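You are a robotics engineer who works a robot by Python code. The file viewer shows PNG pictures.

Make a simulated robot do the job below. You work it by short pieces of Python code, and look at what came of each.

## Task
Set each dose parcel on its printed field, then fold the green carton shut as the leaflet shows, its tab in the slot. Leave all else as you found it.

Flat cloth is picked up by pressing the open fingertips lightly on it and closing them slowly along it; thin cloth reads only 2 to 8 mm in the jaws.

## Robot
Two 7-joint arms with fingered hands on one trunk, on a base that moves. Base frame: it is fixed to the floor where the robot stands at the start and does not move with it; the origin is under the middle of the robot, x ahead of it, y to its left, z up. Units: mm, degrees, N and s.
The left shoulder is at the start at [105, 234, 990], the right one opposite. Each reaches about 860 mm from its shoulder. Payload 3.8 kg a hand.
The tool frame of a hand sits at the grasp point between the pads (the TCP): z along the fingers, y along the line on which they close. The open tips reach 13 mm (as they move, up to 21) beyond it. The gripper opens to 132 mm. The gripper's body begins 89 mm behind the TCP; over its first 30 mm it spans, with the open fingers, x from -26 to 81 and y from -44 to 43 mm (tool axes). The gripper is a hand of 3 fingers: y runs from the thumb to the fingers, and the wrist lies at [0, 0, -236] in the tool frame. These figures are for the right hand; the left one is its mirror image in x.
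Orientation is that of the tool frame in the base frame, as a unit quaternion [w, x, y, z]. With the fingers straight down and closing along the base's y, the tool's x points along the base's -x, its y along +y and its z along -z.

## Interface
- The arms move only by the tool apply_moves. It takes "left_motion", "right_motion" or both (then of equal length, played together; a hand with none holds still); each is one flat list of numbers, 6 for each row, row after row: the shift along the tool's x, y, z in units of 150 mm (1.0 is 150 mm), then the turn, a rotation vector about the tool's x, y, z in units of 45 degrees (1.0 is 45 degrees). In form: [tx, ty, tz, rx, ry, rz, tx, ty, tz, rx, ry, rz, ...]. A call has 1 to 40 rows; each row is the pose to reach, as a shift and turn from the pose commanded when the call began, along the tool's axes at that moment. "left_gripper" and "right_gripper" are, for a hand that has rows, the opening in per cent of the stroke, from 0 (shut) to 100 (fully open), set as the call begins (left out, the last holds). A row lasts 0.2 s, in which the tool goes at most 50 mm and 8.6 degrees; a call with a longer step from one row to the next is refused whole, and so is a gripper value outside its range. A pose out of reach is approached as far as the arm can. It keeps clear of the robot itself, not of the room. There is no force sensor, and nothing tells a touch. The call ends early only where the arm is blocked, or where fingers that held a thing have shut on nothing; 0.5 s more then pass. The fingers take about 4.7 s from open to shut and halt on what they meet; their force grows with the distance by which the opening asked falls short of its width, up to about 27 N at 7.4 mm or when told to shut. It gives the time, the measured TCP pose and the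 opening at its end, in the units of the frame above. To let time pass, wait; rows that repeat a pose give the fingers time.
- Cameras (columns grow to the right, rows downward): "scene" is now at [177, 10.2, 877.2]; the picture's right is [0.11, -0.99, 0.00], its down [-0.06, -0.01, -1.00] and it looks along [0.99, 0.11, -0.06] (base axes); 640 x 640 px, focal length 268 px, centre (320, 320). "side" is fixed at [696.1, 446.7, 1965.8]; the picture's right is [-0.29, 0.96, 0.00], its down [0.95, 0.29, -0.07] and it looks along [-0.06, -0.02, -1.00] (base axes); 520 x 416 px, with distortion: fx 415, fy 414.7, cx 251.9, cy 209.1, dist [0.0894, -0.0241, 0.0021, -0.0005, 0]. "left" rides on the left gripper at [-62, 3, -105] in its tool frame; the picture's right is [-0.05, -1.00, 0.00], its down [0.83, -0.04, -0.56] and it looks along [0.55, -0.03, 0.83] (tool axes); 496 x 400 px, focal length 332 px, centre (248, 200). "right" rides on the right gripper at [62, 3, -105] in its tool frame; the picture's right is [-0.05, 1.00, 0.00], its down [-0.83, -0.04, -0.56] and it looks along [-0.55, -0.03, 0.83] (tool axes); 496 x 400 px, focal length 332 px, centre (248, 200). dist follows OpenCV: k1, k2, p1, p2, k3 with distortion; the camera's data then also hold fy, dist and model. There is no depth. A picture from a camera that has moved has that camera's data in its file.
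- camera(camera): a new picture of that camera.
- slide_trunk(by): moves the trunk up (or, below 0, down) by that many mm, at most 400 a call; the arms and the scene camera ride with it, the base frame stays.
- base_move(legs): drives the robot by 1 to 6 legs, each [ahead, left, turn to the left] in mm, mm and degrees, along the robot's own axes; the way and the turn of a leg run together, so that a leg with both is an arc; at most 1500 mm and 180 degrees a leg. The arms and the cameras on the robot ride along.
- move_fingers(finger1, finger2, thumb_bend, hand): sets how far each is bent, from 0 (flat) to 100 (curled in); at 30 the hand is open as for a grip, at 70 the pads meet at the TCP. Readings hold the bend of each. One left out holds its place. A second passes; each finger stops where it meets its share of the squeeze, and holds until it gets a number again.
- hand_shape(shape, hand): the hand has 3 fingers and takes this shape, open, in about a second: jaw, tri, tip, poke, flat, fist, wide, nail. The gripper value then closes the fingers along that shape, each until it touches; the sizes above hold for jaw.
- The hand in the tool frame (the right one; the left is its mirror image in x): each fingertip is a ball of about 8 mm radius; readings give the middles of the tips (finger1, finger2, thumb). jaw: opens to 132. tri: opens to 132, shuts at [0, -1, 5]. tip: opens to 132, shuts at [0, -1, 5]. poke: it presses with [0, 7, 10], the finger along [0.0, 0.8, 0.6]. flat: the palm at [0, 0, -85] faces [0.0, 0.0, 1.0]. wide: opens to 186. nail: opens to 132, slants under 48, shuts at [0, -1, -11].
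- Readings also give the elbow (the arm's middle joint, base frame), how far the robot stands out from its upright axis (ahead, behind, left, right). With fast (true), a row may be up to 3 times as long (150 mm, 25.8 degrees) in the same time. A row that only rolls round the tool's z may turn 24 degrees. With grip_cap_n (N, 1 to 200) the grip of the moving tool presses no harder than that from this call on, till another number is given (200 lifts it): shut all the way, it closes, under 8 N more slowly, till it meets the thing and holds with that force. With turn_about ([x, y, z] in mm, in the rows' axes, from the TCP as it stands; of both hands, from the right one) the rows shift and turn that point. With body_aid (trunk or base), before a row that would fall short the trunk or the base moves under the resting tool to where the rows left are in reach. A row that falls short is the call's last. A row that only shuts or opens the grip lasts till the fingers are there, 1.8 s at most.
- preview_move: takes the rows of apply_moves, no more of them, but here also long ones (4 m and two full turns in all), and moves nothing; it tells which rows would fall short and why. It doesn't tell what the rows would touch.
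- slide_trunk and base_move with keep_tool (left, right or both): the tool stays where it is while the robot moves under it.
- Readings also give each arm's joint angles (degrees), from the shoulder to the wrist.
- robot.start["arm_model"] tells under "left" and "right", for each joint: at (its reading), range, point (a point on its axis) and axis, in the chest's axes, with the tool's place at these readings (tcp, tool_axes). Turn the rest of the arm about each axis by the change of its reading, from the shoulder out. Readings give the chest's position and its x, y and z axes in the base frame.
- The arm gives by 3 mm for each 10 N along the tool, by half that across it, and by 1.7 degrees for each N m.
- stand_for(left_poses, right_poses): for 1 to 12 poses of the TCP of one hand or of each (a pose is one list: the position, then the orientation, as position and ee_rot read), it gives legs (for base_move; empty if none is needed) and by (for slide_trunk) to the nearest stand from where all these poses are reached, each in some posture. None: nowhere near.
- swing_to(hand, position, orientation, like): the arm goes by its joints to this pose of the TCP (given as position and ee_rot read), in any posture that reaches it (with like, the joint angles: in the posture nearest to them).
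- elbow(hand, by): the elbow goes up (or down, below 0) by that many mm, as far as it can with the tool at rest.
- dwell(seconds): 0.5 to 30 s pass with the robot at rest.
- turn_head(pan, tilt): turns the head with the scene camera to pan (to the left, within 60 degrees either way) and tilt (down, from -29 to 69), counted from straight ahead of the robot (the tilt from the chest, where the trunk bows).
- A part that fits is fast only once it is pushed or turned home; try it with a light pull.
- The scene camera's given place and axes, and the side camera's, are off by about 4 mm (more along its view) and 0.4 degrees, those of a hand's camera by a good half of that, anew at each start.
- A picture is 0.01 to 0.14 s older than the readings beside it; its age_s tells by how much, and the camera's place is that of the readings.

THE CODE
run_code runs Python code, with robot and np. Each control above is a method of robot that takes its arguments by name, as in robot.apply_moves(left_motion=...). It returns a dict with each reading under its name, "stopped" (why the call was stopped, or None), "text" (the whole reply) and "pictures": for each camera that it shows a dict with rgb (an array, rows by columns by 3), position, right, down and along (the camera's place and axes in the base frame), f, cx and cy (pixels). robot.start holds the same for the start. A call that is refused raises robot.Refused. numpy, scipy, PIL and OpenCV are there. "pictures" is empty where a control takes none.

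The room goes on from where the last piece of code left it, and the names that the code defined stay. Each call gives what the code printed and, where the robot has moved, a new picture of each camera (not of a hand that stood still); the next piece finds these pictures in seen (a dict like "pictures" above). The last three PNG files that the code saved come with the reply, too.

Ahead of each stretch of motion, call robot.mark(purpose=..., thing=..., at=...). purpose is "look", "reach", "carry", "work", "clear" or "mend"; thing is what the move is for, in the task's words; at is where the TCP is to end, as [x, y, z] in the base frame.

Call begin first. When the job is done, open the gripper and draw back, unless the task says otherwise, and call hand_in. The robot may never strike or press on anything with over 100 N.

Request:
begin()

```text
The code runs in /workdir/runs/start0.
time_s: 0.0
left_position: [521.9, 212.1, 950.5]
left_ee_rot: [0.0, -0.001, 1.0, 0.0]
left_finger_gap: 131.9
left_shape: jaw
left_bend: [30.0, 30.0, 30.0]
left_fingertips: [[-11.3, 74.2, 5.1], [11.8, 74.0, 5.4], [0.0, -75.4, 3.9]]
left_joint angles: [121.6, 69.3, -52.1, 95.2, -77.2, 115.2, -31.6]
left_elbow: [358.8, 426.2, 1057.3]
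right_position: [401.8, -178.7, 953.0]
right_ee_rot: [0.002, 0.0, 1.0, 0.0]
right_finger_gap: 131.9
right_shape: jaw
right_bend: [30.0, 30.0, 30.0]
right_fingertips: [[12.2, 73.8, 5.1], [-12.5, 74.1, 4.9], [-0.2, -75.8, 3.9]]
right_joint angles: [118.9, 71.3, -41.6, 120.0, 116.6, -115.2, -5.7]
right_elbow: [350.2, -436.1, 1053.4]
trunk travel left (down, up): [-282.0, 199.0]
robot x, y, heading: [-0.6, 0.4, -0.2]
stands out: [610.0, 293.0, 500.0, 511.0]
chest position: [58.2, 0.5, 985.5]
chest axes: [[0.8336, 0.0, -0.5523], [0.0, 1.0, 0.0], [0.5523, 0.0, 0.8336]]
head pan, tilt: [6.3, 3.4]
at 0 s; pictures: scene, right, left, side
```

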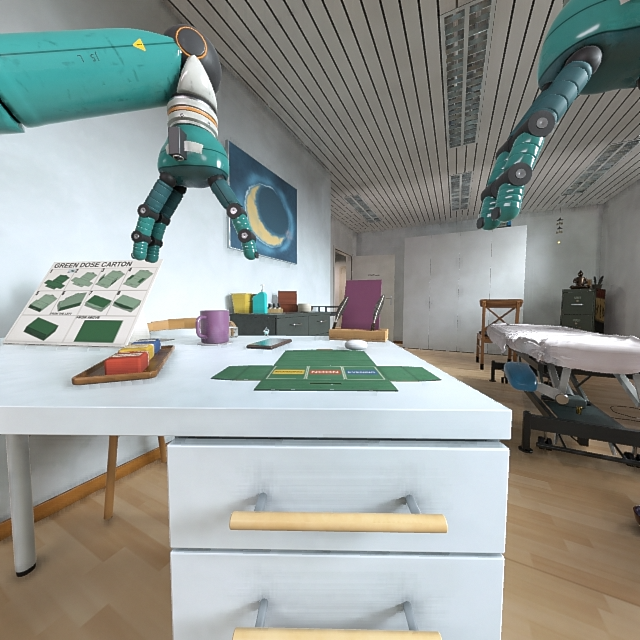

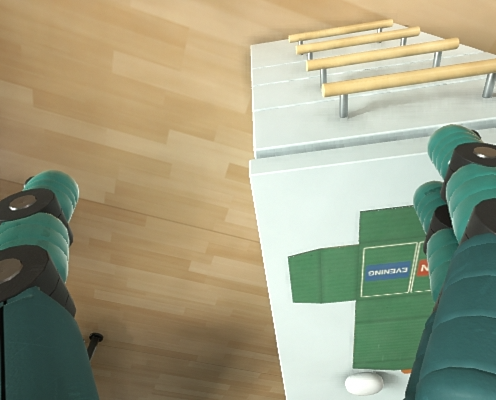

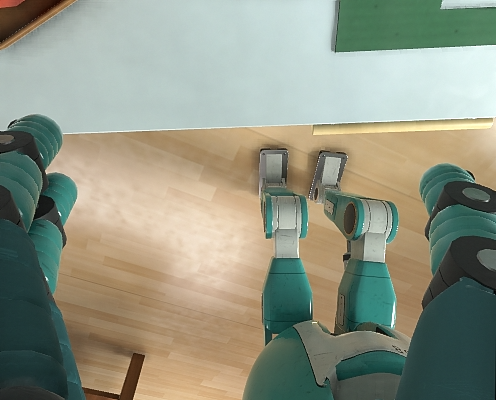

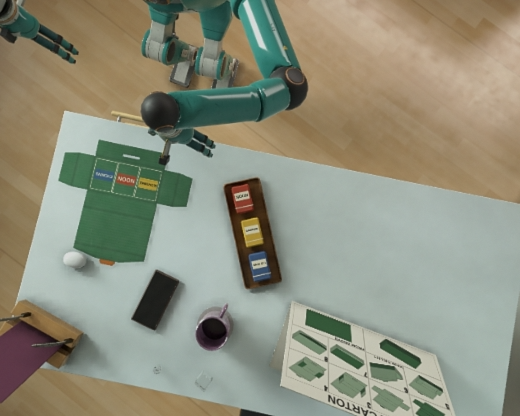

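```python
from PIL import Image
import cv2
print(robot.start.keys())
P=robot.start['pictures']
for k,v in P.items():
    print(k,{a:b for a,b in v.items() if a!='rgb'})
def crop(img,box,s,name):
    im=Image.fromarray(img).crop(box)
    im=im.resize((int(im.width*s),int(im.height*s)),Image.LANCZOS)
    im.save(name)
crop(P['scene']['rgb'],(0,245,180,355),7,'a.png')
crop(P['side']['rgb'],(40,110,300,310),5,'b.png')
crop(P['side']['rgb'],(270,290,470,416),6,'c.png')
print(robot.start['arm_model'])
```

```text
dict_keys(['stopped', 'text', 'time_s', 'left_position', 'left_ee_rot', 'left_finger_gap', 'left_shape', 'left_bend', 'left_fingertips', 'left_joint angles', 'left_elbow', 'right_position', 'right_ee_rot', 'right_finger_gap', 'right_shape', 'right_bend', 'right_fingertips', 'right_joint angles', 'right_elbow', 'trunk travel left (down, up)', 'robot x, y, heading', 'stands out', 'chest position', 'chest axes', 'head pan, tilt', 'pictures', 'arm_model'])
scene {'position': array([177. ,  10.2, 877.2]), 'right': array([ 0.1099, -0.9939,  0.    ]), 'down': array([-0.059 , -0.0065, -0.9982]), 'along': array([ 0.9922,  0.1097, -0.0593]), 'f': 267.7, 'cx': 320.0, 'cy': 320.0, 'age_s': 0.051}
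right {'position': array([ 339. , -174.8, 1056.9]), 'right': array([ 0.0526,  0.9986, -0.0012]), 'down': array([ 0.8288, -0.043 ,  0.558 ]), 'along': array([ 0.5571, -0.0303, -0.8299]), 'f': 331.6, 'cx': 248.0, 'cy': 200.0, 'age_s': 0.028}
left {'position': array([ 583.8,  217. , 1055.1]), 'right': array([ 5.110e-02, -9.987e-01, -5.000e-04]), 'down': array([-0.8301, -0.0427,  0.5559]), 'along': array([-0.5552, -0.0281, -0.8313]), 'f': 331.6, 'cx': 248.0, 'cy': 200.0, 'age_s': 0.053}
side {'position': array([ 696.1,  446.7, 1965.8]), 'right': array([-0.2933,  0.956 ,  0.    ]), 'down': array([ 0.9539,  0.2926, -0.0667]), 'along': array([-0.0638, -0.0196, -0.9978]), 'f': 415.0, 'cx': 251.9, 'cy': 209.1, 'fy': 414.7, 'dist': array([ 0.0894, -0.0241,  0.0021, -0.0005,  0.    ]), 'model': 'radial', 'age_s': 0.088}
{'left': {'at': [121.58, 69.28, -52.1, 95.22, -77.16, 115.16, -31.58], 'range': [[-66.0, 170.0], [-23.0, 147.0], [-147.0, 147.0], [2.0, 144.0], [-164.0, 164.0], [-115.0, 115.0], [-172.0, 172.0]], 'point': [[20.0, 173.9, 0.0], [37.4, 233.7, 29.7], [88.0, 297.4, 82.0], [212.3, 425.0, 223.7], [243.5, 369.0, 300.1], [275.9, 213.0, 424.9], [306.3, 213.0, 379.0]], 'axis': [[0.0, -0.9553, -0.2955], [-0.5237, -0.2517, 0.8138], [-0.5233, -0.6587, -0.5406], [0.8262, -0.2369, -0.5112], [-0.1601, 0.7711, -0.6162], [0.7103, 0.5236, 0.4706], [-0.5524, 0.0001, 0.8336]], 'slides': [False, False, False, False, False, False, False], 'tcp': [406.5, 212.9, 227.8], 'tool_axes': [[-0.8336, 0.0001, -0.5524], [0.0002, 1.0, 0.0], [0.5524, -0.0001, -0.8336]]}, 'right': {'at': [118.91, 71.31, -41.6, 119.96, 116.62, -115.17, -5.69], 'range': [[-66.0, 170.0], [-23.0, 147.0], [-147.0, 147.0], [2.0, 144.0], [-164.0, 164.0], [-115.0, 115.0], [-172.0, 172.0]], 'point': [[20.0, -173.9, 0.0], [37.9,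 -234.0, 28.9], [87.5, -300.7, 78.2], [206.5, -437.6, 215.8], [205.9, -360.0, 278.5], [173.2, -177.6, 359.9], [203.8, -177.7, 314.2]], 'axis': [[0.0, -0.9553, 0.2955], [0.4835, -0.2587, -0.8363], [0.513, -0.6904, 0.5101], [-0.8514, -0.3334, 0.4049], [-0.1613, 0.901, 0.4027], [0.8277, -0.0987, 0.5525], [0.5551, -0.0008, -0.8318]], 'slides': [False, False, False, False, False, False, False], 'tcp': [304.4, -177.8, 163.4], 'tool_axes': [[-0.8318, -0.0003, -0.5551], [0.0002, 1.0, -0.0008], [0.5551, -0.0008, -0.8318]]}}
at 0 s; pictures: a.png, b.png, c.png
```

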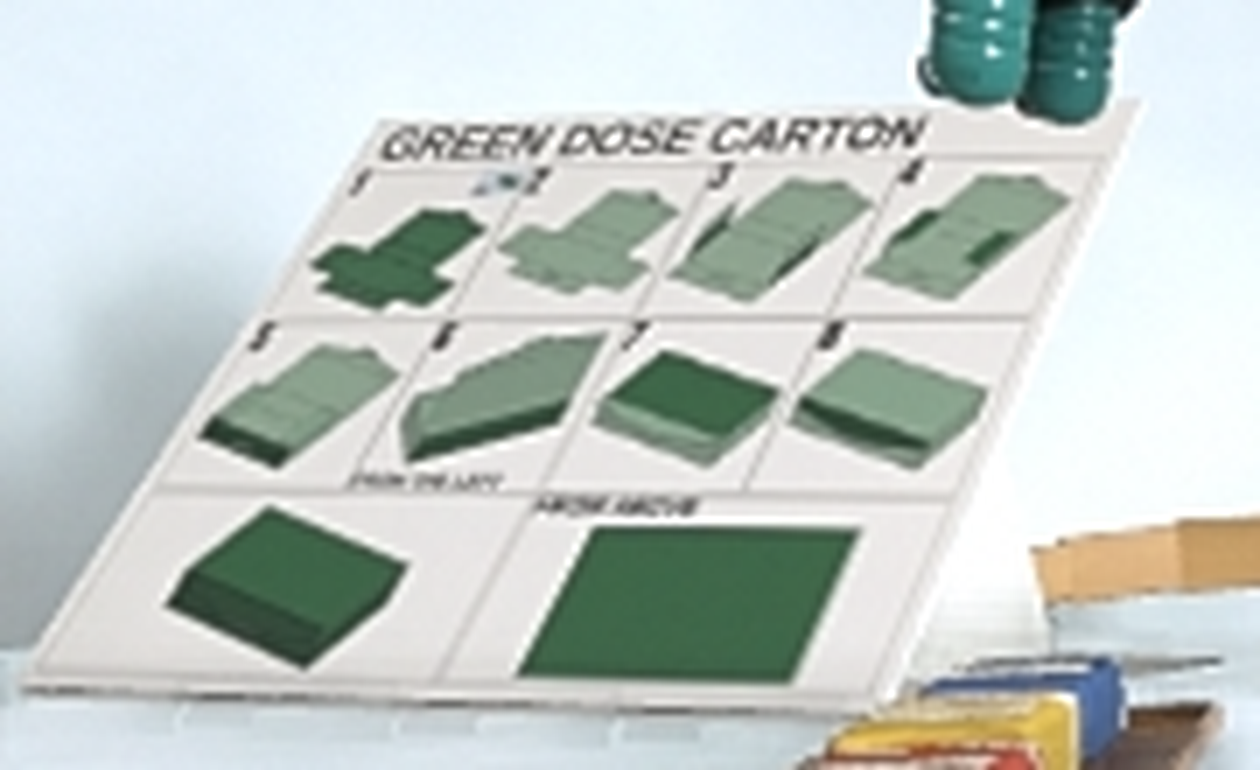

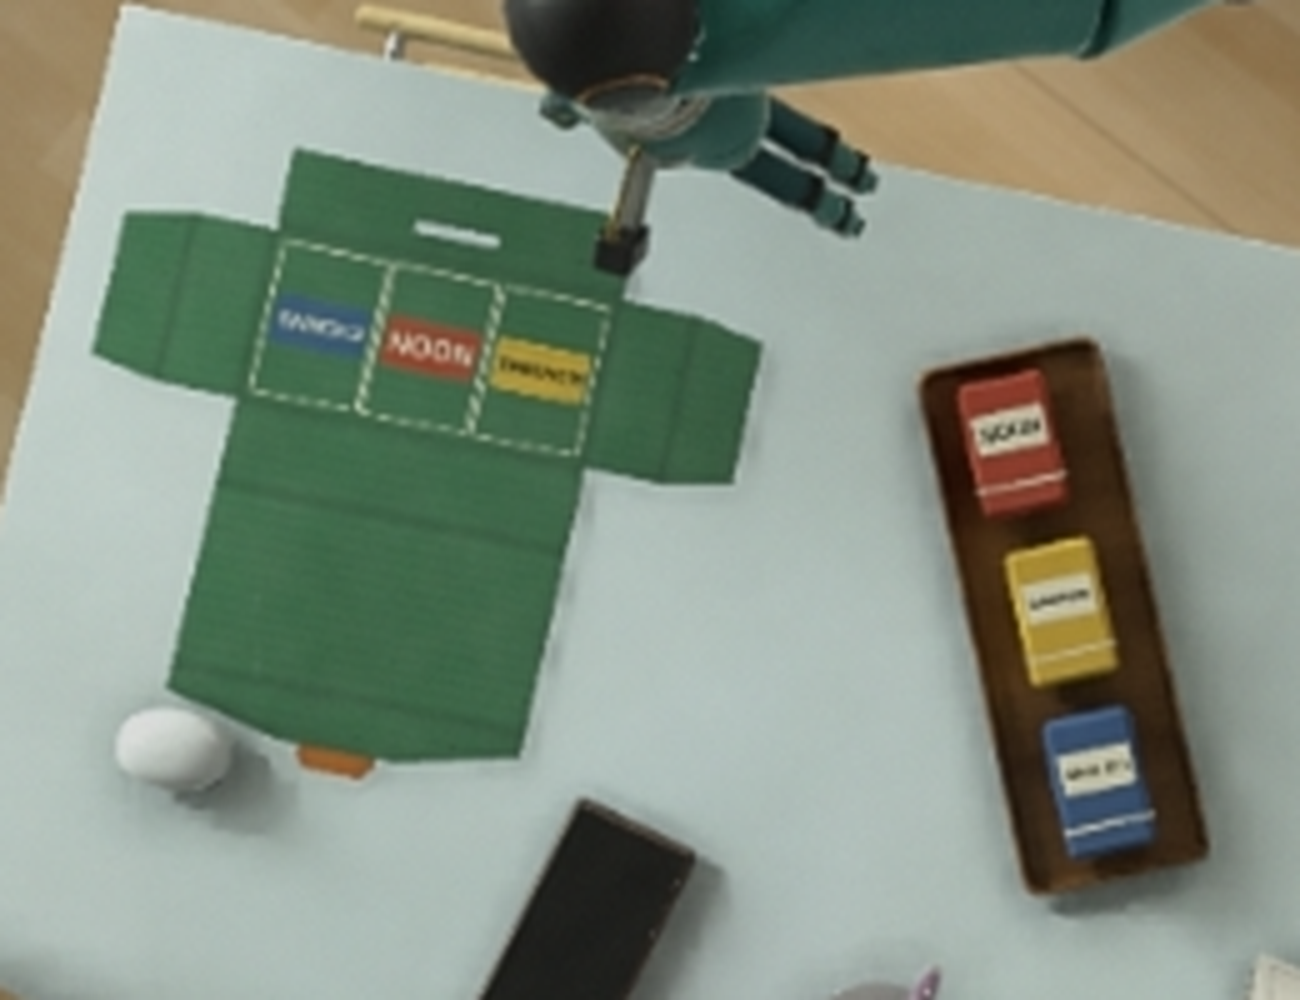

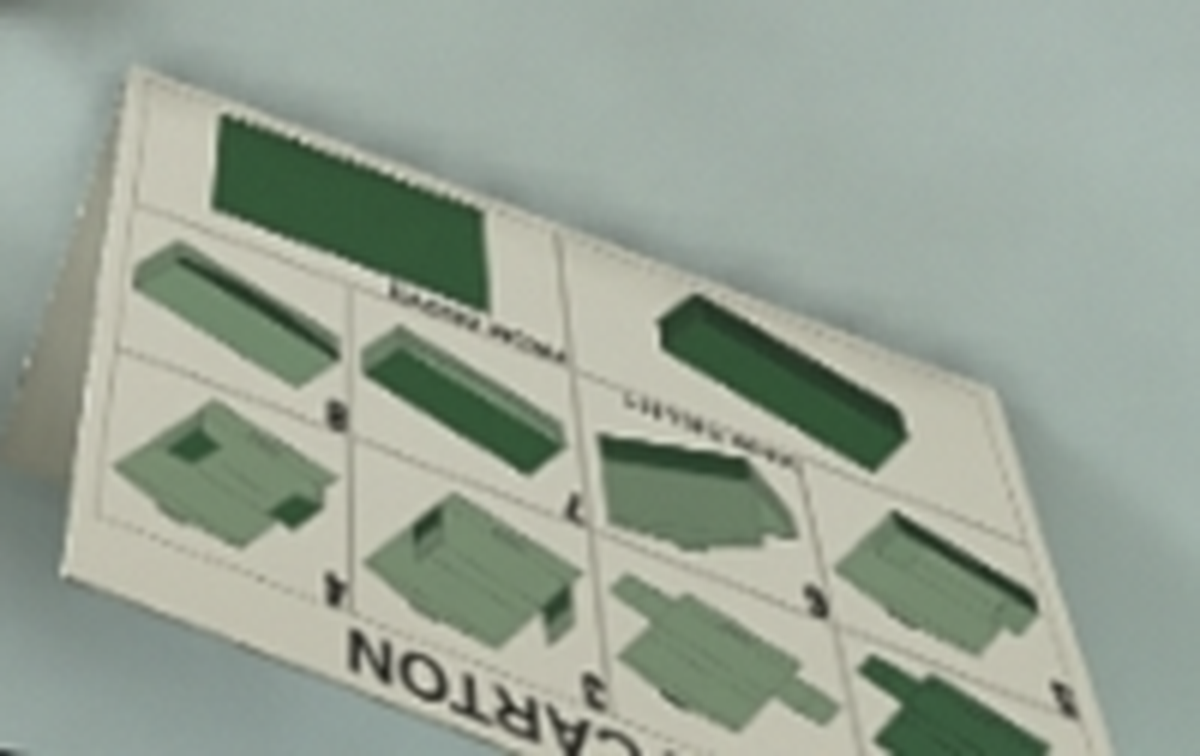

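```python
def ray(c,u,v):
    if 'dist' in c:
        K=np.array([[c['f'],0,c['cx']],[0,c.get('fy',c['f']),c['cy']],[0,0,1]])
        x,y=cv2.undistortPoints(np.array([[[u,v]]],float),K,np.array(c['dist']))[0,0]
    else:
        x,y=(u-c['cx'])/c['f'],(v-c['cy'])/c['f']
    d=np.array(c['along'])+x*np.array(c['right'])+y*np.array(c['down'])
    return np.array(c['position'],float),d/np.linalg.norm(d)
def onz(c,u,v,z):
    o,d=ray(c,u,v); return o+d*(z-o[2])/d[2]
def proj(c,p):
    p=np.atleast_2d(np.array(p,float))-c['position']
    X=np.c_[p@c['right'],p@c['down'],p@c['along']]
    if 'dist' in c:
        K=np.array([[c['f'],0,c['cx']],[0,c.get('fy',c['f']),c['cy']],[0,0,1]])
        return cv2.projectPoints(X,np.zeros(3),np.zeros(3),K,np.array(c['dist']))[0][:,0]
    return np.c_[c['cx']+c['f']*X[:,0]/X[:,2],c['cy']+c['f']*X[:,1]/X[:,2]]
def tri(*obs):
    A=np.zeros((3,3));b=np.zeros(3);R=[]
    for c,u,v in obs:
        o,d=ray(c,u,v);M=np.eye(3)-np.outer(d,d);A+=M;b+=M@o;R.append((M,o))
    p=np.linalg.solve(A,b)
    return p,[round(float(np.linalg.norm(M@(p-o))),1) for M,o in R]
def avg(cam,n=8):
    ims=[]
    for i in range(n):
        r=robot.camera(camera=cam); c=r['pictures'][cam]; ims.append(c['rgb'].astype(float))
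    c=dict(c); c['rgb']=np.mean(ims,0).round().astype(np.uint8); return c
from PIL import ImageDraw
def zoom(c,box,s,name,pts=None,step=10,lines=None):
    img=c['rgb'] if isinstance(c,dict) else c
    im=Image.fromarray(img).crop(box); im=im.resize((int(im.width*s),int(im.height*s)),Image.BICUBIC)
    d=ImageDraw.Draw(im)
    f=lambda u,v:((u-box[0]+.5)*s,(v-box[1]+.5)*s)
    if step:
        for u in range((box[0]//step+1)*step,box[2],step):
            x=f(u,0)[0]; d.line([x,0,x,8],fill='red'); d.text((x+2,8),str(u),fill='red')
        for v in range((box[1]//step+1)*step,box[3],step):
            y=f(0,v)[1]; d.line([0,y,8,y],fill='red'); d.text((10,y-5),str(v),fill='red')
    if pts is not None:
        for u,v in pts:
            x,y=f(u,v); d.ellipse([x-3,y-3,x+3,y+3],outline='magenta')
    if lines is not None:
        for L in lines:
            d.line([f(u,v) for u,v in L],fill='magenta')
    im.save(name)
np.set_printoptions(precision=1,suppress=True)
S0=avg('scene');D0=avg('side');R0=avg('right');L0=avg('left')
zoom(S0,(195,330,455,400),5,'a.png')
zoom(R0,(270,190,450,400),5,'b.png')
zoom(S0,(55,325,195,395),8,'c.png')
print(tri((S0,511,408),(D0,64.5,111),(R0,249.5,160)))
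print(tri((S0,511,408),(D0,64.5,111),(R0,251.5,174)))
```

```text
(array([ 501. , -180.5,  754.3]), [5.2, 3.9, 7.0])
(array([ 506.3, -180. ,  757.3]), [2.2, 2.1, 1.5])
at 0 s; pictures: a.png, b.png, c.png
```

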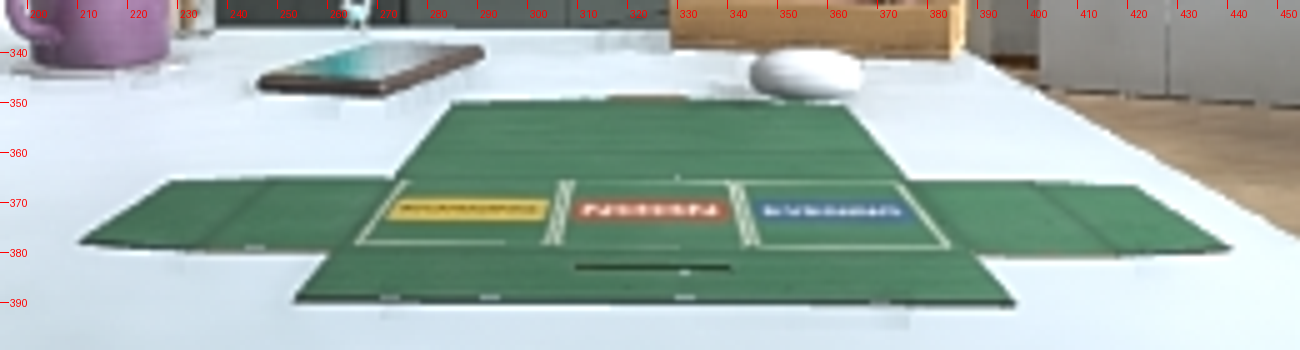

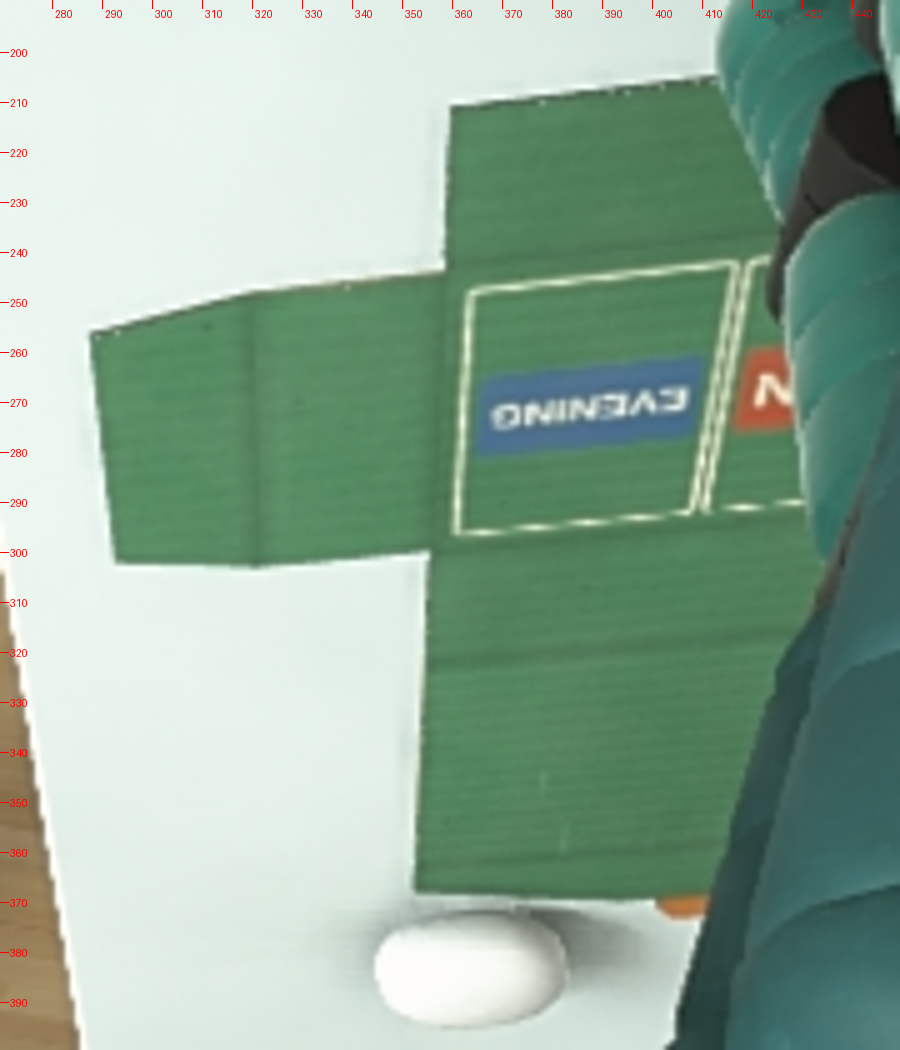

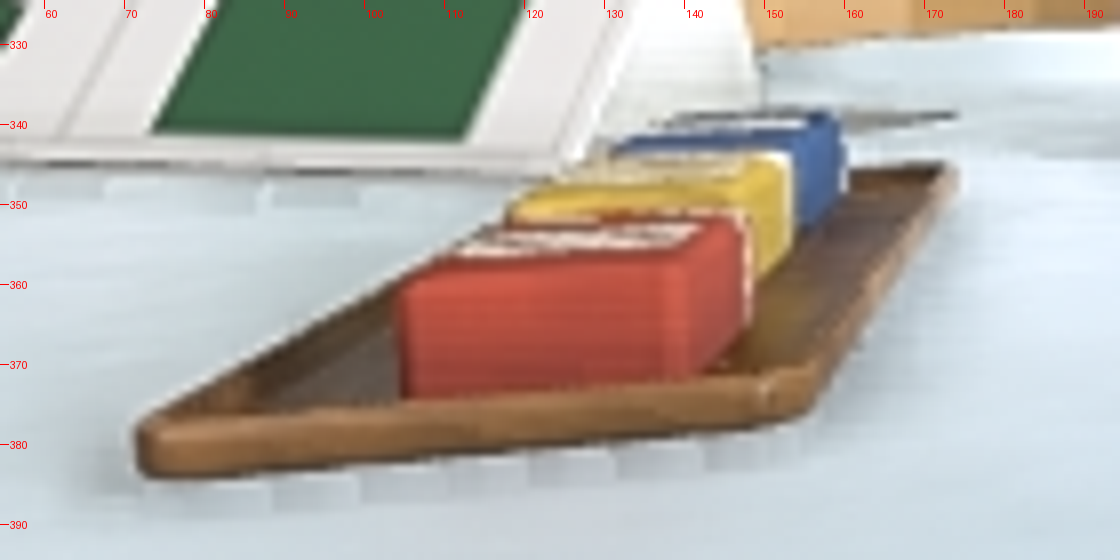

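```python
zoom(D0,(50,130,200,275),8,'a.png')
zoom(D0,(215,170,295,295),9,'b.png')
# rectify the leaflet
src=np.float32([[54,262],[162.5,259],[127,347],[3,343.5]])
dst=np.float32([[0,0],[1300,0],[1300,950],[0,950]])
H=cv2.getPerspectiveTransform(src,dst)
Image.fromarray(cv2.warpPerspective(S0['rgb'],H,(1300,950),flags=cv2.INTER_LANCZOS4)).save('c.png')
```

```text
at 0 s; pictures: a.png, b.png, c.png
```

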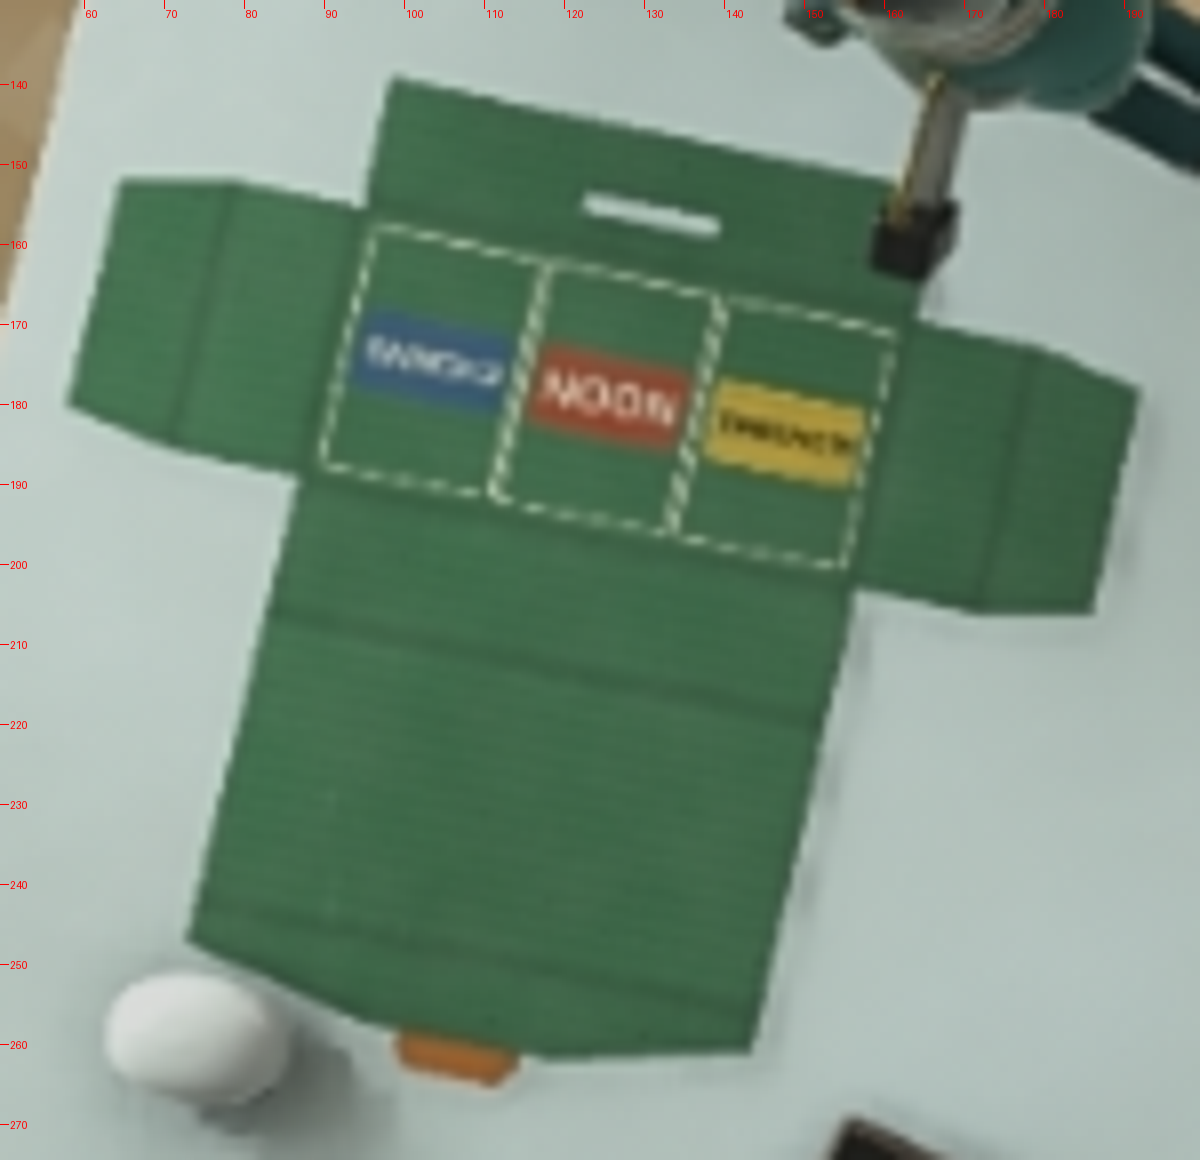

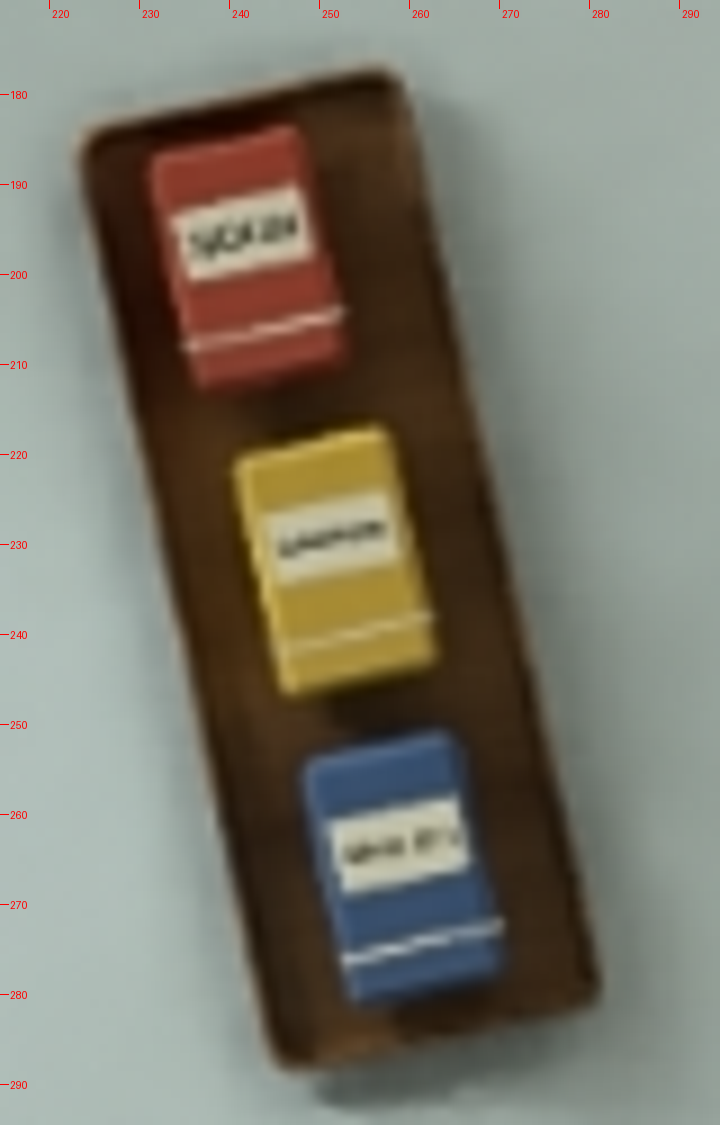

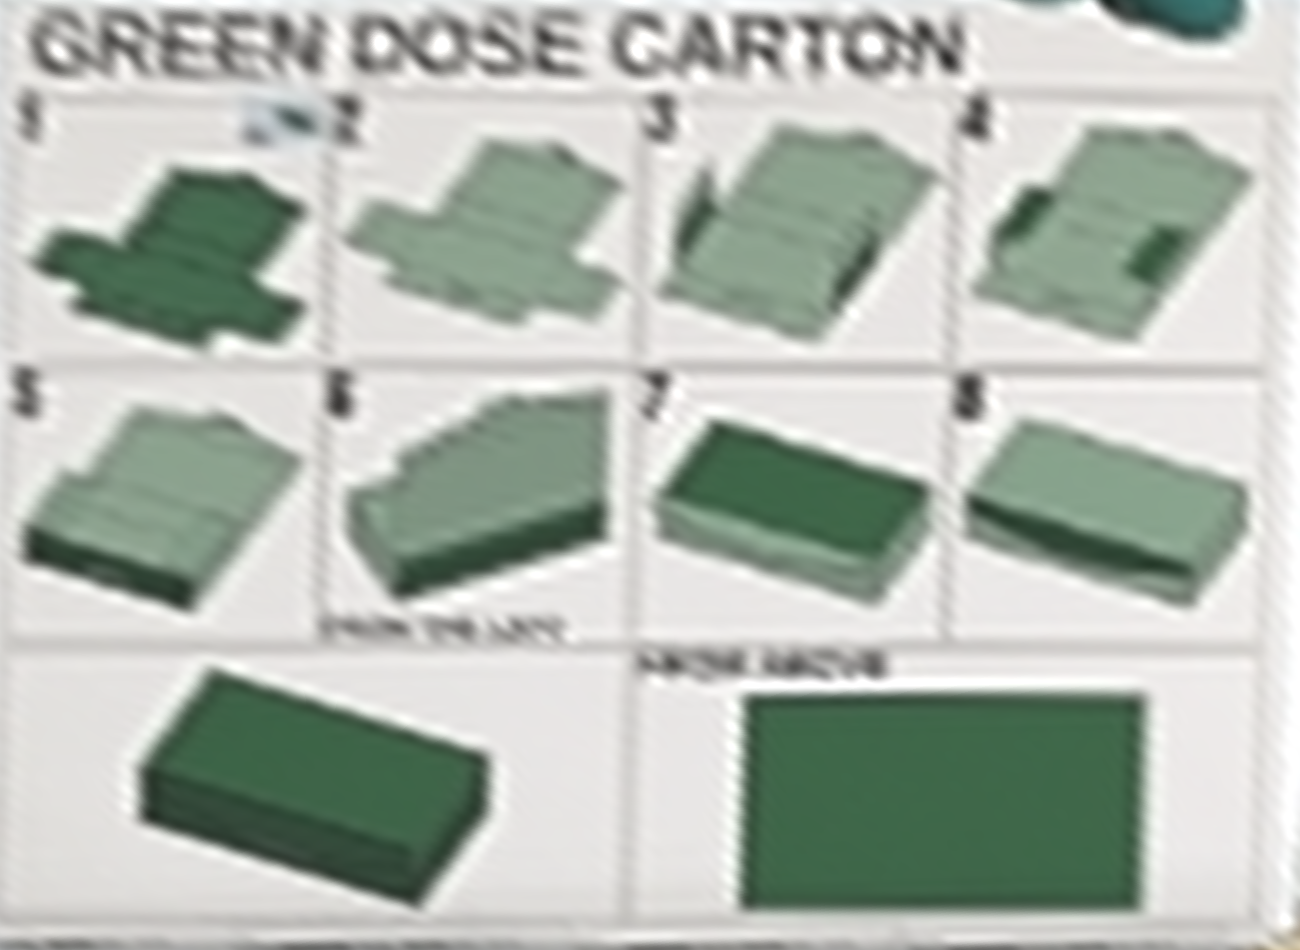

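```python
def zs(x,y,box,s): return (x/s+box[0]-.5,y/s+box[1]-.5)
sS=lambda x,y:(S0,)+zs(x,y,(195,330),5)
sR=lambda x,y:(R0,)+zs(x,y,(270,190),5)
sD=lambda x,y:(D0,)+zs(x,y,(50,130),8)
obs={
'frontR':[sS(1016,300),sR(451,107),sD(391,75)],
'baseFR':[sS(975,253),sR(445,272),sD(366,208)],
'sideR_f_crease':[sS(1122,253),sR(252,293),sD(232,179)],
'flapR_f':[sS(1233,247),sR(90,334),sD(120,180)],
'flapR_b':[sS(1137,186),sR(115,563),sD(67,405)],
'sideR_b_crease':[sS(1030,181),sR(257,568),sD(172,446)],
'baseBR':[sS(908,180),sR(429,550),sD(298,477)],
'lidR':[sS(846,105),sR(414,892),sD(186,940)],
'tabR':[sS(686,96),sR(668,917),sD(402,1064)],
'baseFL':[sS(330,250),sD(918,320)],
'flapL_f':[sS(78,240),sD(1141,389)],
'flapL_b':[sS(170,181),sD(1093,613)],
'baseBL':[sS(394,177),sD(855,588)],
'lidL':[sS(453,102),sD(752,1053)],
'frontL':[sS(294,296),(L0,336,52)],
'fieldFR':[sS(951,247),sR(470,291),sD(374,224)],
'fieldBR':[sS(900,184),sR(457,535),sD(321,464)],
}
for k,o in obs.items():
    print(k,*tri(*o),[onz(*a,758)[:2] for a in o])
zoom(L0,(300,0,496,140),6,'a.png')
src=np.float32([[54,262],[162.5,259],[127,347],[3,343.5]])
zoom(D0,(275,340,460,416),7,'b.png')
Image.open('b.png').rotate(180).save('b.png')
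```

```text
frontR [556.3 -61.5 759.5] [4.4, 3.4, 3.2] [array([554.6, -57.4]), array([560.6, -62.6]), array([553.5, -64.4])]
baseFR [605.1 -56.3 758.7] [3.5, 3.5, 2.5] [array([600.8, -52.8]), array([609.4, -57.5]), array([602.6, -57.7])]
sideR_f_crease [ 608.9 -102.7  759.7] [4.1, 2.6, 3.1] [array([605.8, -98.7]), array([ 613.8, -103. ]), array([ 606.8, -106.2])]
flapR_f [ 621.1 -140.6  759.2] [4.2, 2.6, 3.0] [array([ 616.7, -135.7]), array([ 625.2, -141.7]), array([ 618.9, -143.6])]
flapR_b [ 704.3 -132.4  759.8] [4.6, 3.4, 2.9] [array([ 699.8, -127.5]), array([ 711.1, -133.7]), array([ 702.1, -135.3])]
sideR_b_crease [707.8 -93.2 759.8] [4.8, 4.1, 2.8] [array([703.8, -88.5]), array([715.1, -94.8]), array([705.4, -95.6])]
baseBR [705.  -46.9 759.1] [5.2, 3.6, 3.0] [array([700.3, -41.7]), array([710. , -48.6]), array([703. , -49.8])]
lidR [873.1 -31.  759.6] [4.9, 3.5, 2.4] [array([868.3, -26.5]), array([881. , -31.8]), array([871.9, -33.7])]
tabR [893.   54.4 759.2] [3.9, 3.3, 1.8] [array([887. ,  57.2]), array([900.7,  54.8]), array([892. ,  52.7])]
baseFL [582.  146.9 758.8] [2.8, 2.8] [array([581.7, 149.7]), array([582.9, 144.1])]
flapL_f [582.2 231.4 759.1] [2.3, 2.3] [array([583.9, 235.1]), array([583.2, 229.2])]
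flapL_b [665.7 239.6 758.9] [2.3, 2.3] [array([667.2, 242.8]), array([666.7, 237.4])]
baseBL [682.3 155.3 759.1] [2.8, 2.8] [array([683.4, 158.5]), array([683.1, 152.4])]
lidL [851.9 172.9 759.4] [3.1, 3.1] [array([854.9, 176.7]), array([853.1, 169.5])]
frontL [536.2 143.1 758.3] [1.5, 1.5] [array([535.8, 144.6]), array([536.7, 141.6])]
fieldFR [610.  -50.3 759.8] [4.5, 3.7, 3.1] [array([606.8, -46.2]), array([615.8, -50.7]), array([607.4, -53.2])]
fieldBR [698.1 -41.5 759.4] [3.9, 3.4, 2.4] [array([693.2, -38. ]), array([704.3, -41.8]), array([696.1, -43.6])]
at 0 s; pictures: a.png, b.png
```

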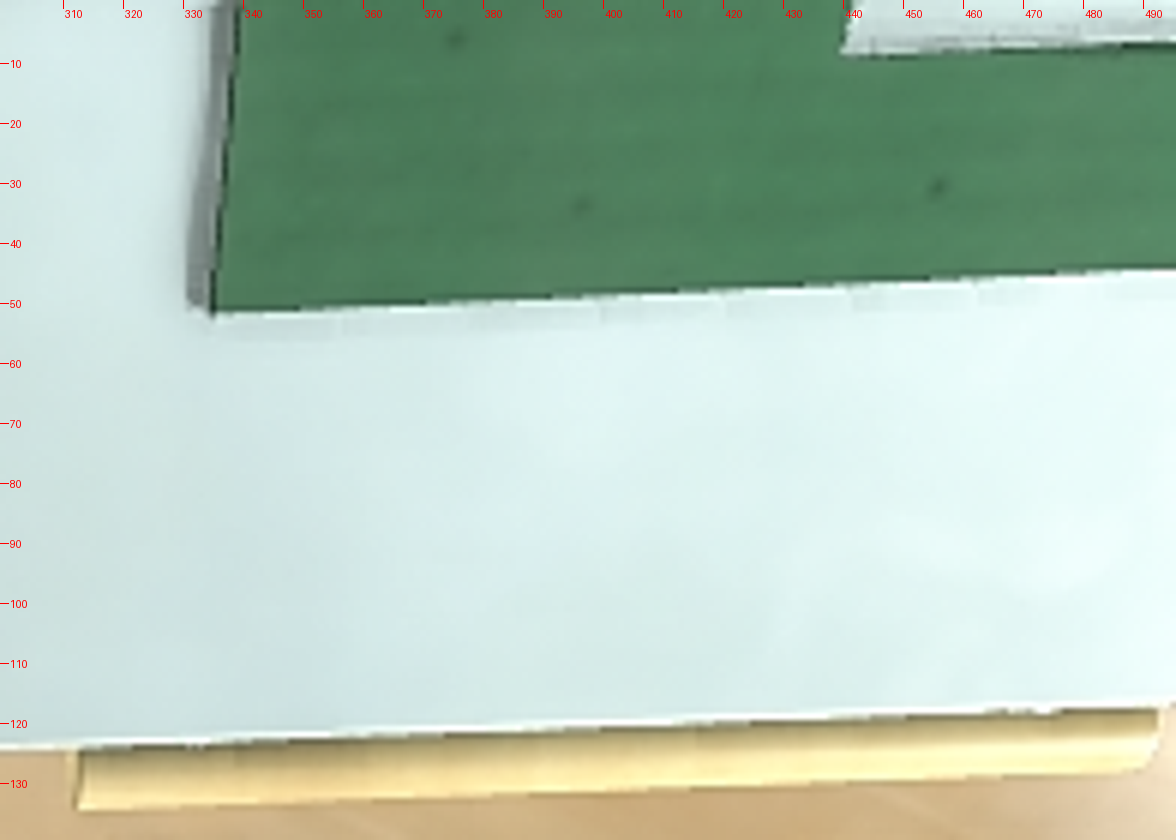

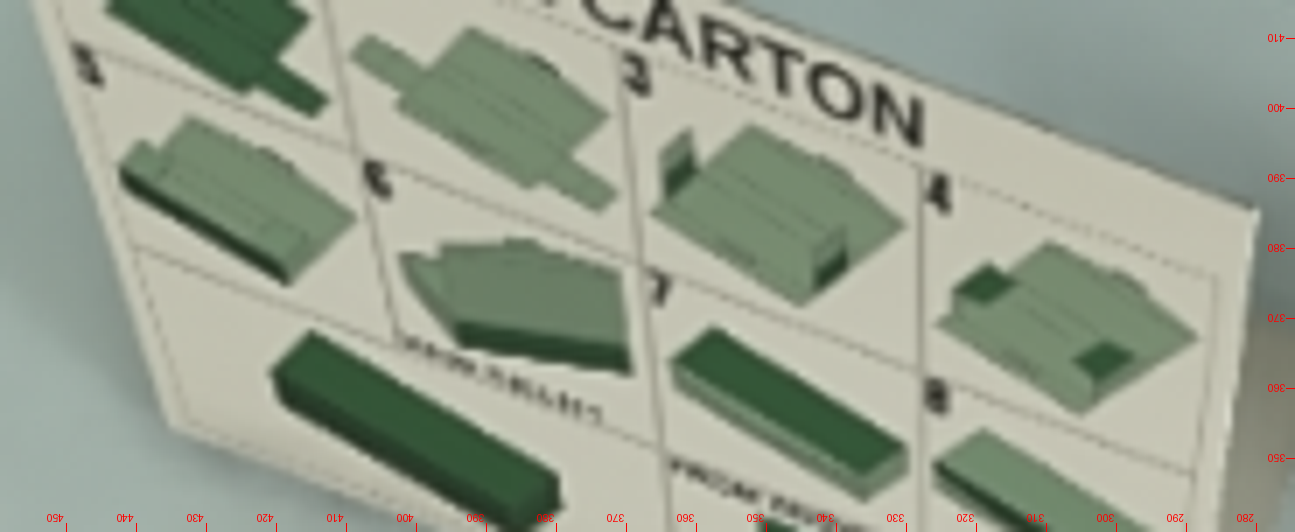

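```python
zoom(S0,(115,110,285,280),6,'a.png')
zoom(S0,(465,30,625,240),5,'b.png')
zoom(D0,(0,0,90,80),10,'c.png')
print([m for m in dir(robot) if not m.startswith('_')])
```

```text
['Refused', 'start']
at 0 s; pictures: a.png, b.png, c.png
```

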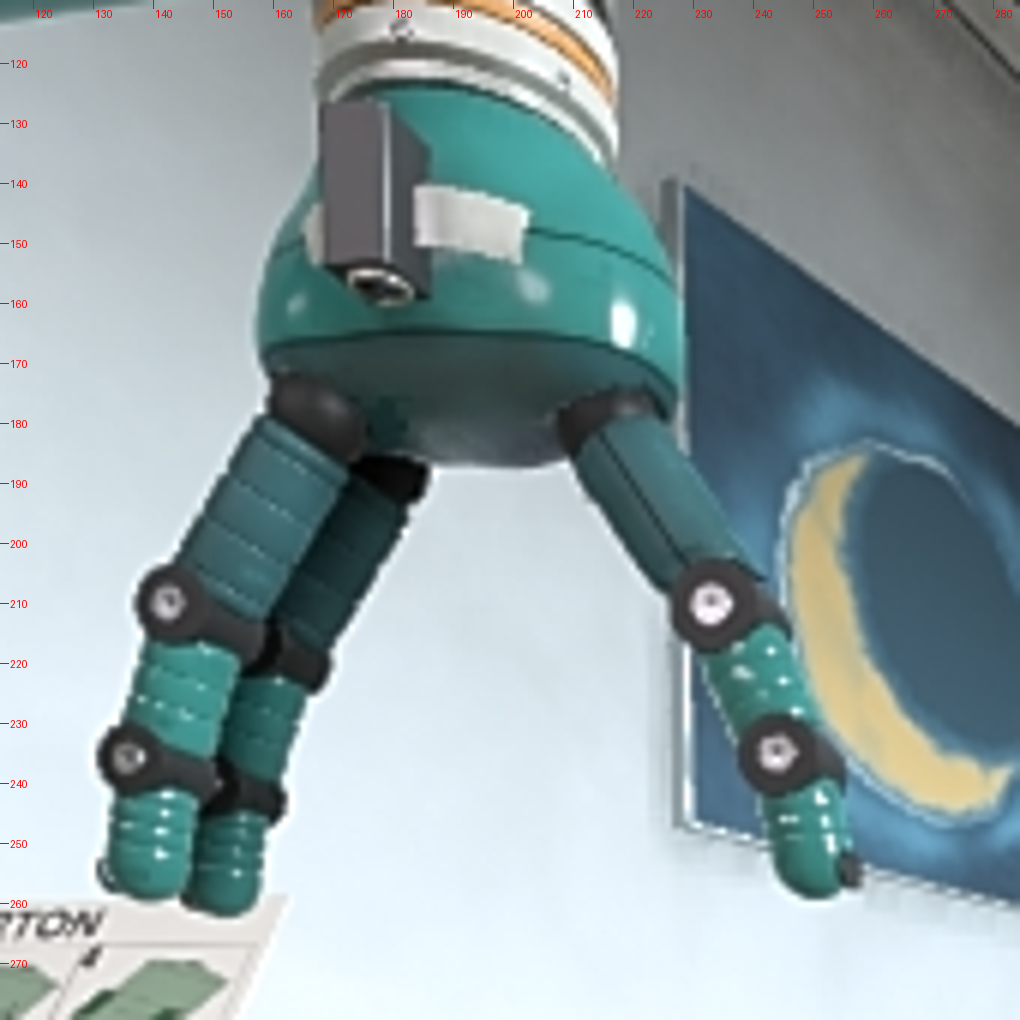

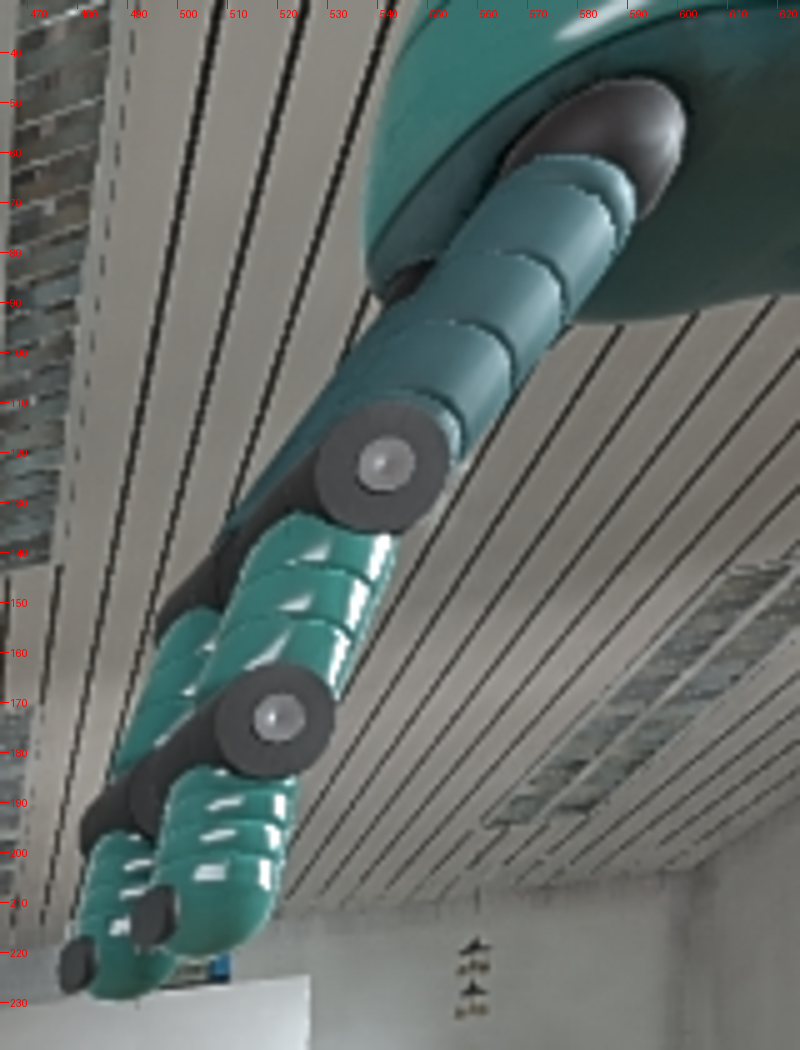

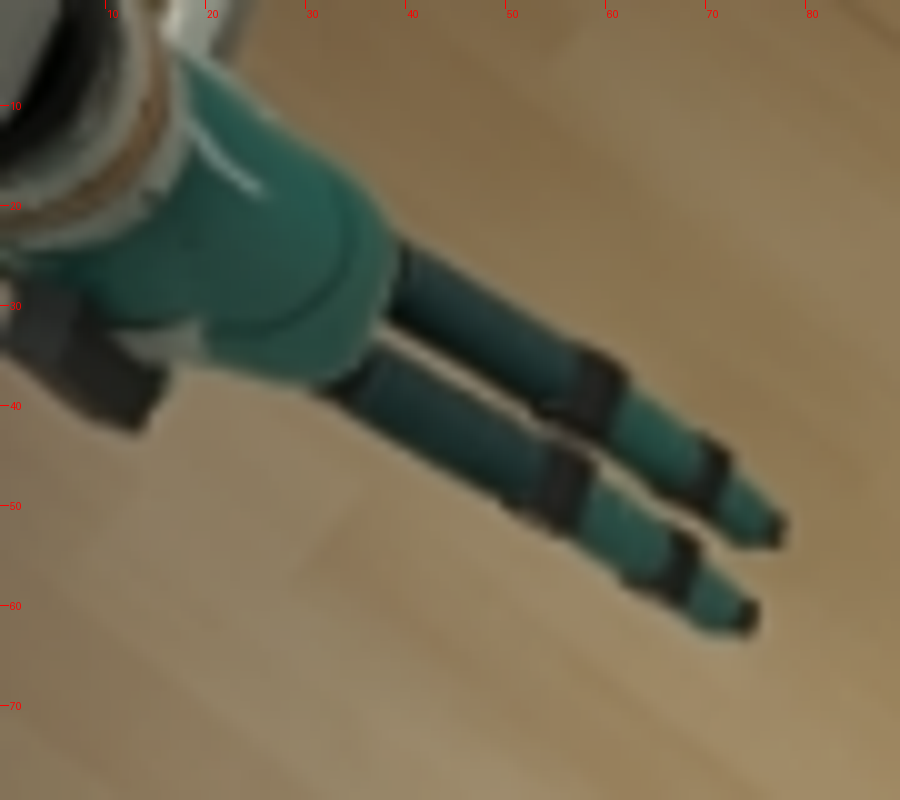

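```python
from scipy.spatial.transform import Rotation as Rot, Slerp
def q2R(q): return Rot.from_quat([q[1],q[2],q[3],q[0]]).as_matrix()
def R2q(R):
    q=Rot.from_matrix(R).as_quat(); return [float(q[3]),float(q[0]),float(q[1]),float(q[2])]
st=robot.start
def ontool(c,u,v,p,R,x):
    o,d=ray(c,u,v); o=R.T@(o-p); d=R.T@d
    return o+d*(x-o[0])/d[0]
pL=np.array(st['left_position']);RL=q2R(st['left_ee_rot']);pR=np.array(st['right_position']);RR=q2R(st['right_ee_rot'])
for n,(x,y),xx in [('Tmcp',(612,418),0),('Tpip',(711,602),11),('Tdip',(776,752),10),('Ttip',(813,860),0),('Tnail_end',(852,888),0),('Tnail_0',(848,850),0),('Fpip',(168,602),22),('Fdip',(128,757),21),('Ftip',(150,862),12),('Fmcp',(315,412),12)]:
    print(n,ontool(S0,*zs(x,y,(115,110),6),pL,RL,xx))
for n,(x,y),xx in [('mcp',(590,165),12),('pip',(386,462),22),('dip',(280,718),21),('tip',(215,895),12),('nailend',(148,948),12),('nail0',(160,888),12)]:
    print(n,ontool(S0,*zs(x,y,(465,30),5),pR,RR,xx))
# parcels
sP=lambda x,y:(D0,)+zs(x,y,(215,170),9)
sQ=lambda x,y:(S0,)+zs(x,y,(55,325),8)
print('red FR top',tri(sP(148,155),sQ(680,258)),'FL',tri(sP(298,122),sQ(398,272)))
print('blue BR',tri(sP(350,1008),sQ(838,112)))
print('tray',tri(sP(80,140),sQ(805,368)),tri(sP(395,68),sQ(140,425)))
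par={'red':[(148,155),(298,122),(350,360),(198,392)],'yel':[(233,456),(387,424),(440,663),(282,698)],'blue':[(300,762),(453,728),(506,972),(350,1008)]}
for k,cs in par.items():
    p=np.array([onz(*sP(*c),794) for c in cs]); a=(p[2]+p[3]-p[0]-p[1])/2; b=(p[1]+p[2]-p[0]-p[3])/2
    print(k,p.mean(0),np.linalg.norm(a),np.linalg.norm(b),np.degrees(np.arctan2(a[1],a[0])))
print('table edge',onz(L0,300,124,757),onz(L0,495,116.5,757),onz(L0,65,133,757))
print('handle',tri((S0,231,521),(L0,312.5,129)),tri((S0,447,523),(R0,323,90)))
print('feet',onz(L0,273,149,0),onz(L0,335,151,0),onz(D0,178,87,0),onz(D0,226,87,0))
print('knee',tri((L0,287,215),(D0,215,62)),tri((L0,372,217),(D0,158,47)))
print('soap',tri((D0,74,259),(S0,356,344)),'phone',onz(D0,156,269,765),onz(D0,179,281,765),'mug',onz(D0,213,333,850))
print('table right edge',onz(D0,64.5,111,757),onz(D0,40,212,757),onz(R0,285,399,757),onz(R0,251.5,174,757))
```

```text
Tmcp [  0.  -27.  -90.5]
Tpip [ 11.  -53.6 -46.4]
Tdip [ 10. -67. -15.]
Ttip [  0.  -71.    5.9]
Tnail_end [  0.  -79.7  12.1]
Tnail_0 [  0.  -78.9   3.9]
Fpip [ 22.   62.  -46.9]
Fdip [ 21.   73.5 -15. ]
Ftip [12.  76.9  5.6]
Fmcp [ 12.   34.1 -89.4]
mcp [ 12.   31.2 -89.7]
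pip [ 22.   61.5 -46.4]
dip [ 21.   72.7 -14.2]
tip [12.  75.3  6.4]
nailend [12.  84.2 13.6]
nail0 [12.  82.9  5.1]
red FR top (array([576.2, 349.4, 791.3]), [1.9, 1.9]) FL (array([552.9, 390.8, 792.1]), [1.0, 1.0])
blue BR (array([811.3, 490.5, 789.5]), [4.2, 4.2])
tray (array([576.4, 324.3, 769.1]), [0.8, 0.8]) (array([523.8, 414.7, 769.1]), [1.3, 1.3])
red [599.3 387.9 794. ] 76.87882709916907 48.63234422165859 29.19808281406408
yel [682.4 442.1 794. ] 76.84936022959756 49.94779151831943 29.05006897331302
blue [767.4 489.9 794. ] 77.00801154990837 49.23444017388295 28.96351084110541
table edge [472.8 162.6 757. ] [489.3 -16.5 757. ] [452.4 385.  757. ]
handle (array([428.3, 128.6, 654.8]), [1.5, 1.5]) (array([456.3, -91.4, 649.8]), [0.9, 0.9])
feet [ 96.2 105.6   0. ] [  99.7 -110.8    0. ] [ 112.1 -103.3    0. ] [ 43.4 116.2   0. ]
knee (array([ 79. ,  97.8, 358.6]), [8.1, 8.1]) (array([ 102.9, -115.8,  388.6]), [2.3, 2.3])
soap (array([900.4, -10.6, 771. ]), [3.3, 3.3]) phone [863.1 211.9 765. ] [876.5 284.8 765. ] mug [965.3 422.8 850. ]
table right edge [ 504.5 -181.6  757. ] [ 803.7 -153.4  757. ] [ 981.2 -141.3  757. ] [ 508.1 -180.4  757. ]
at 0 s; pictures: none, as the robot has not moved
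```

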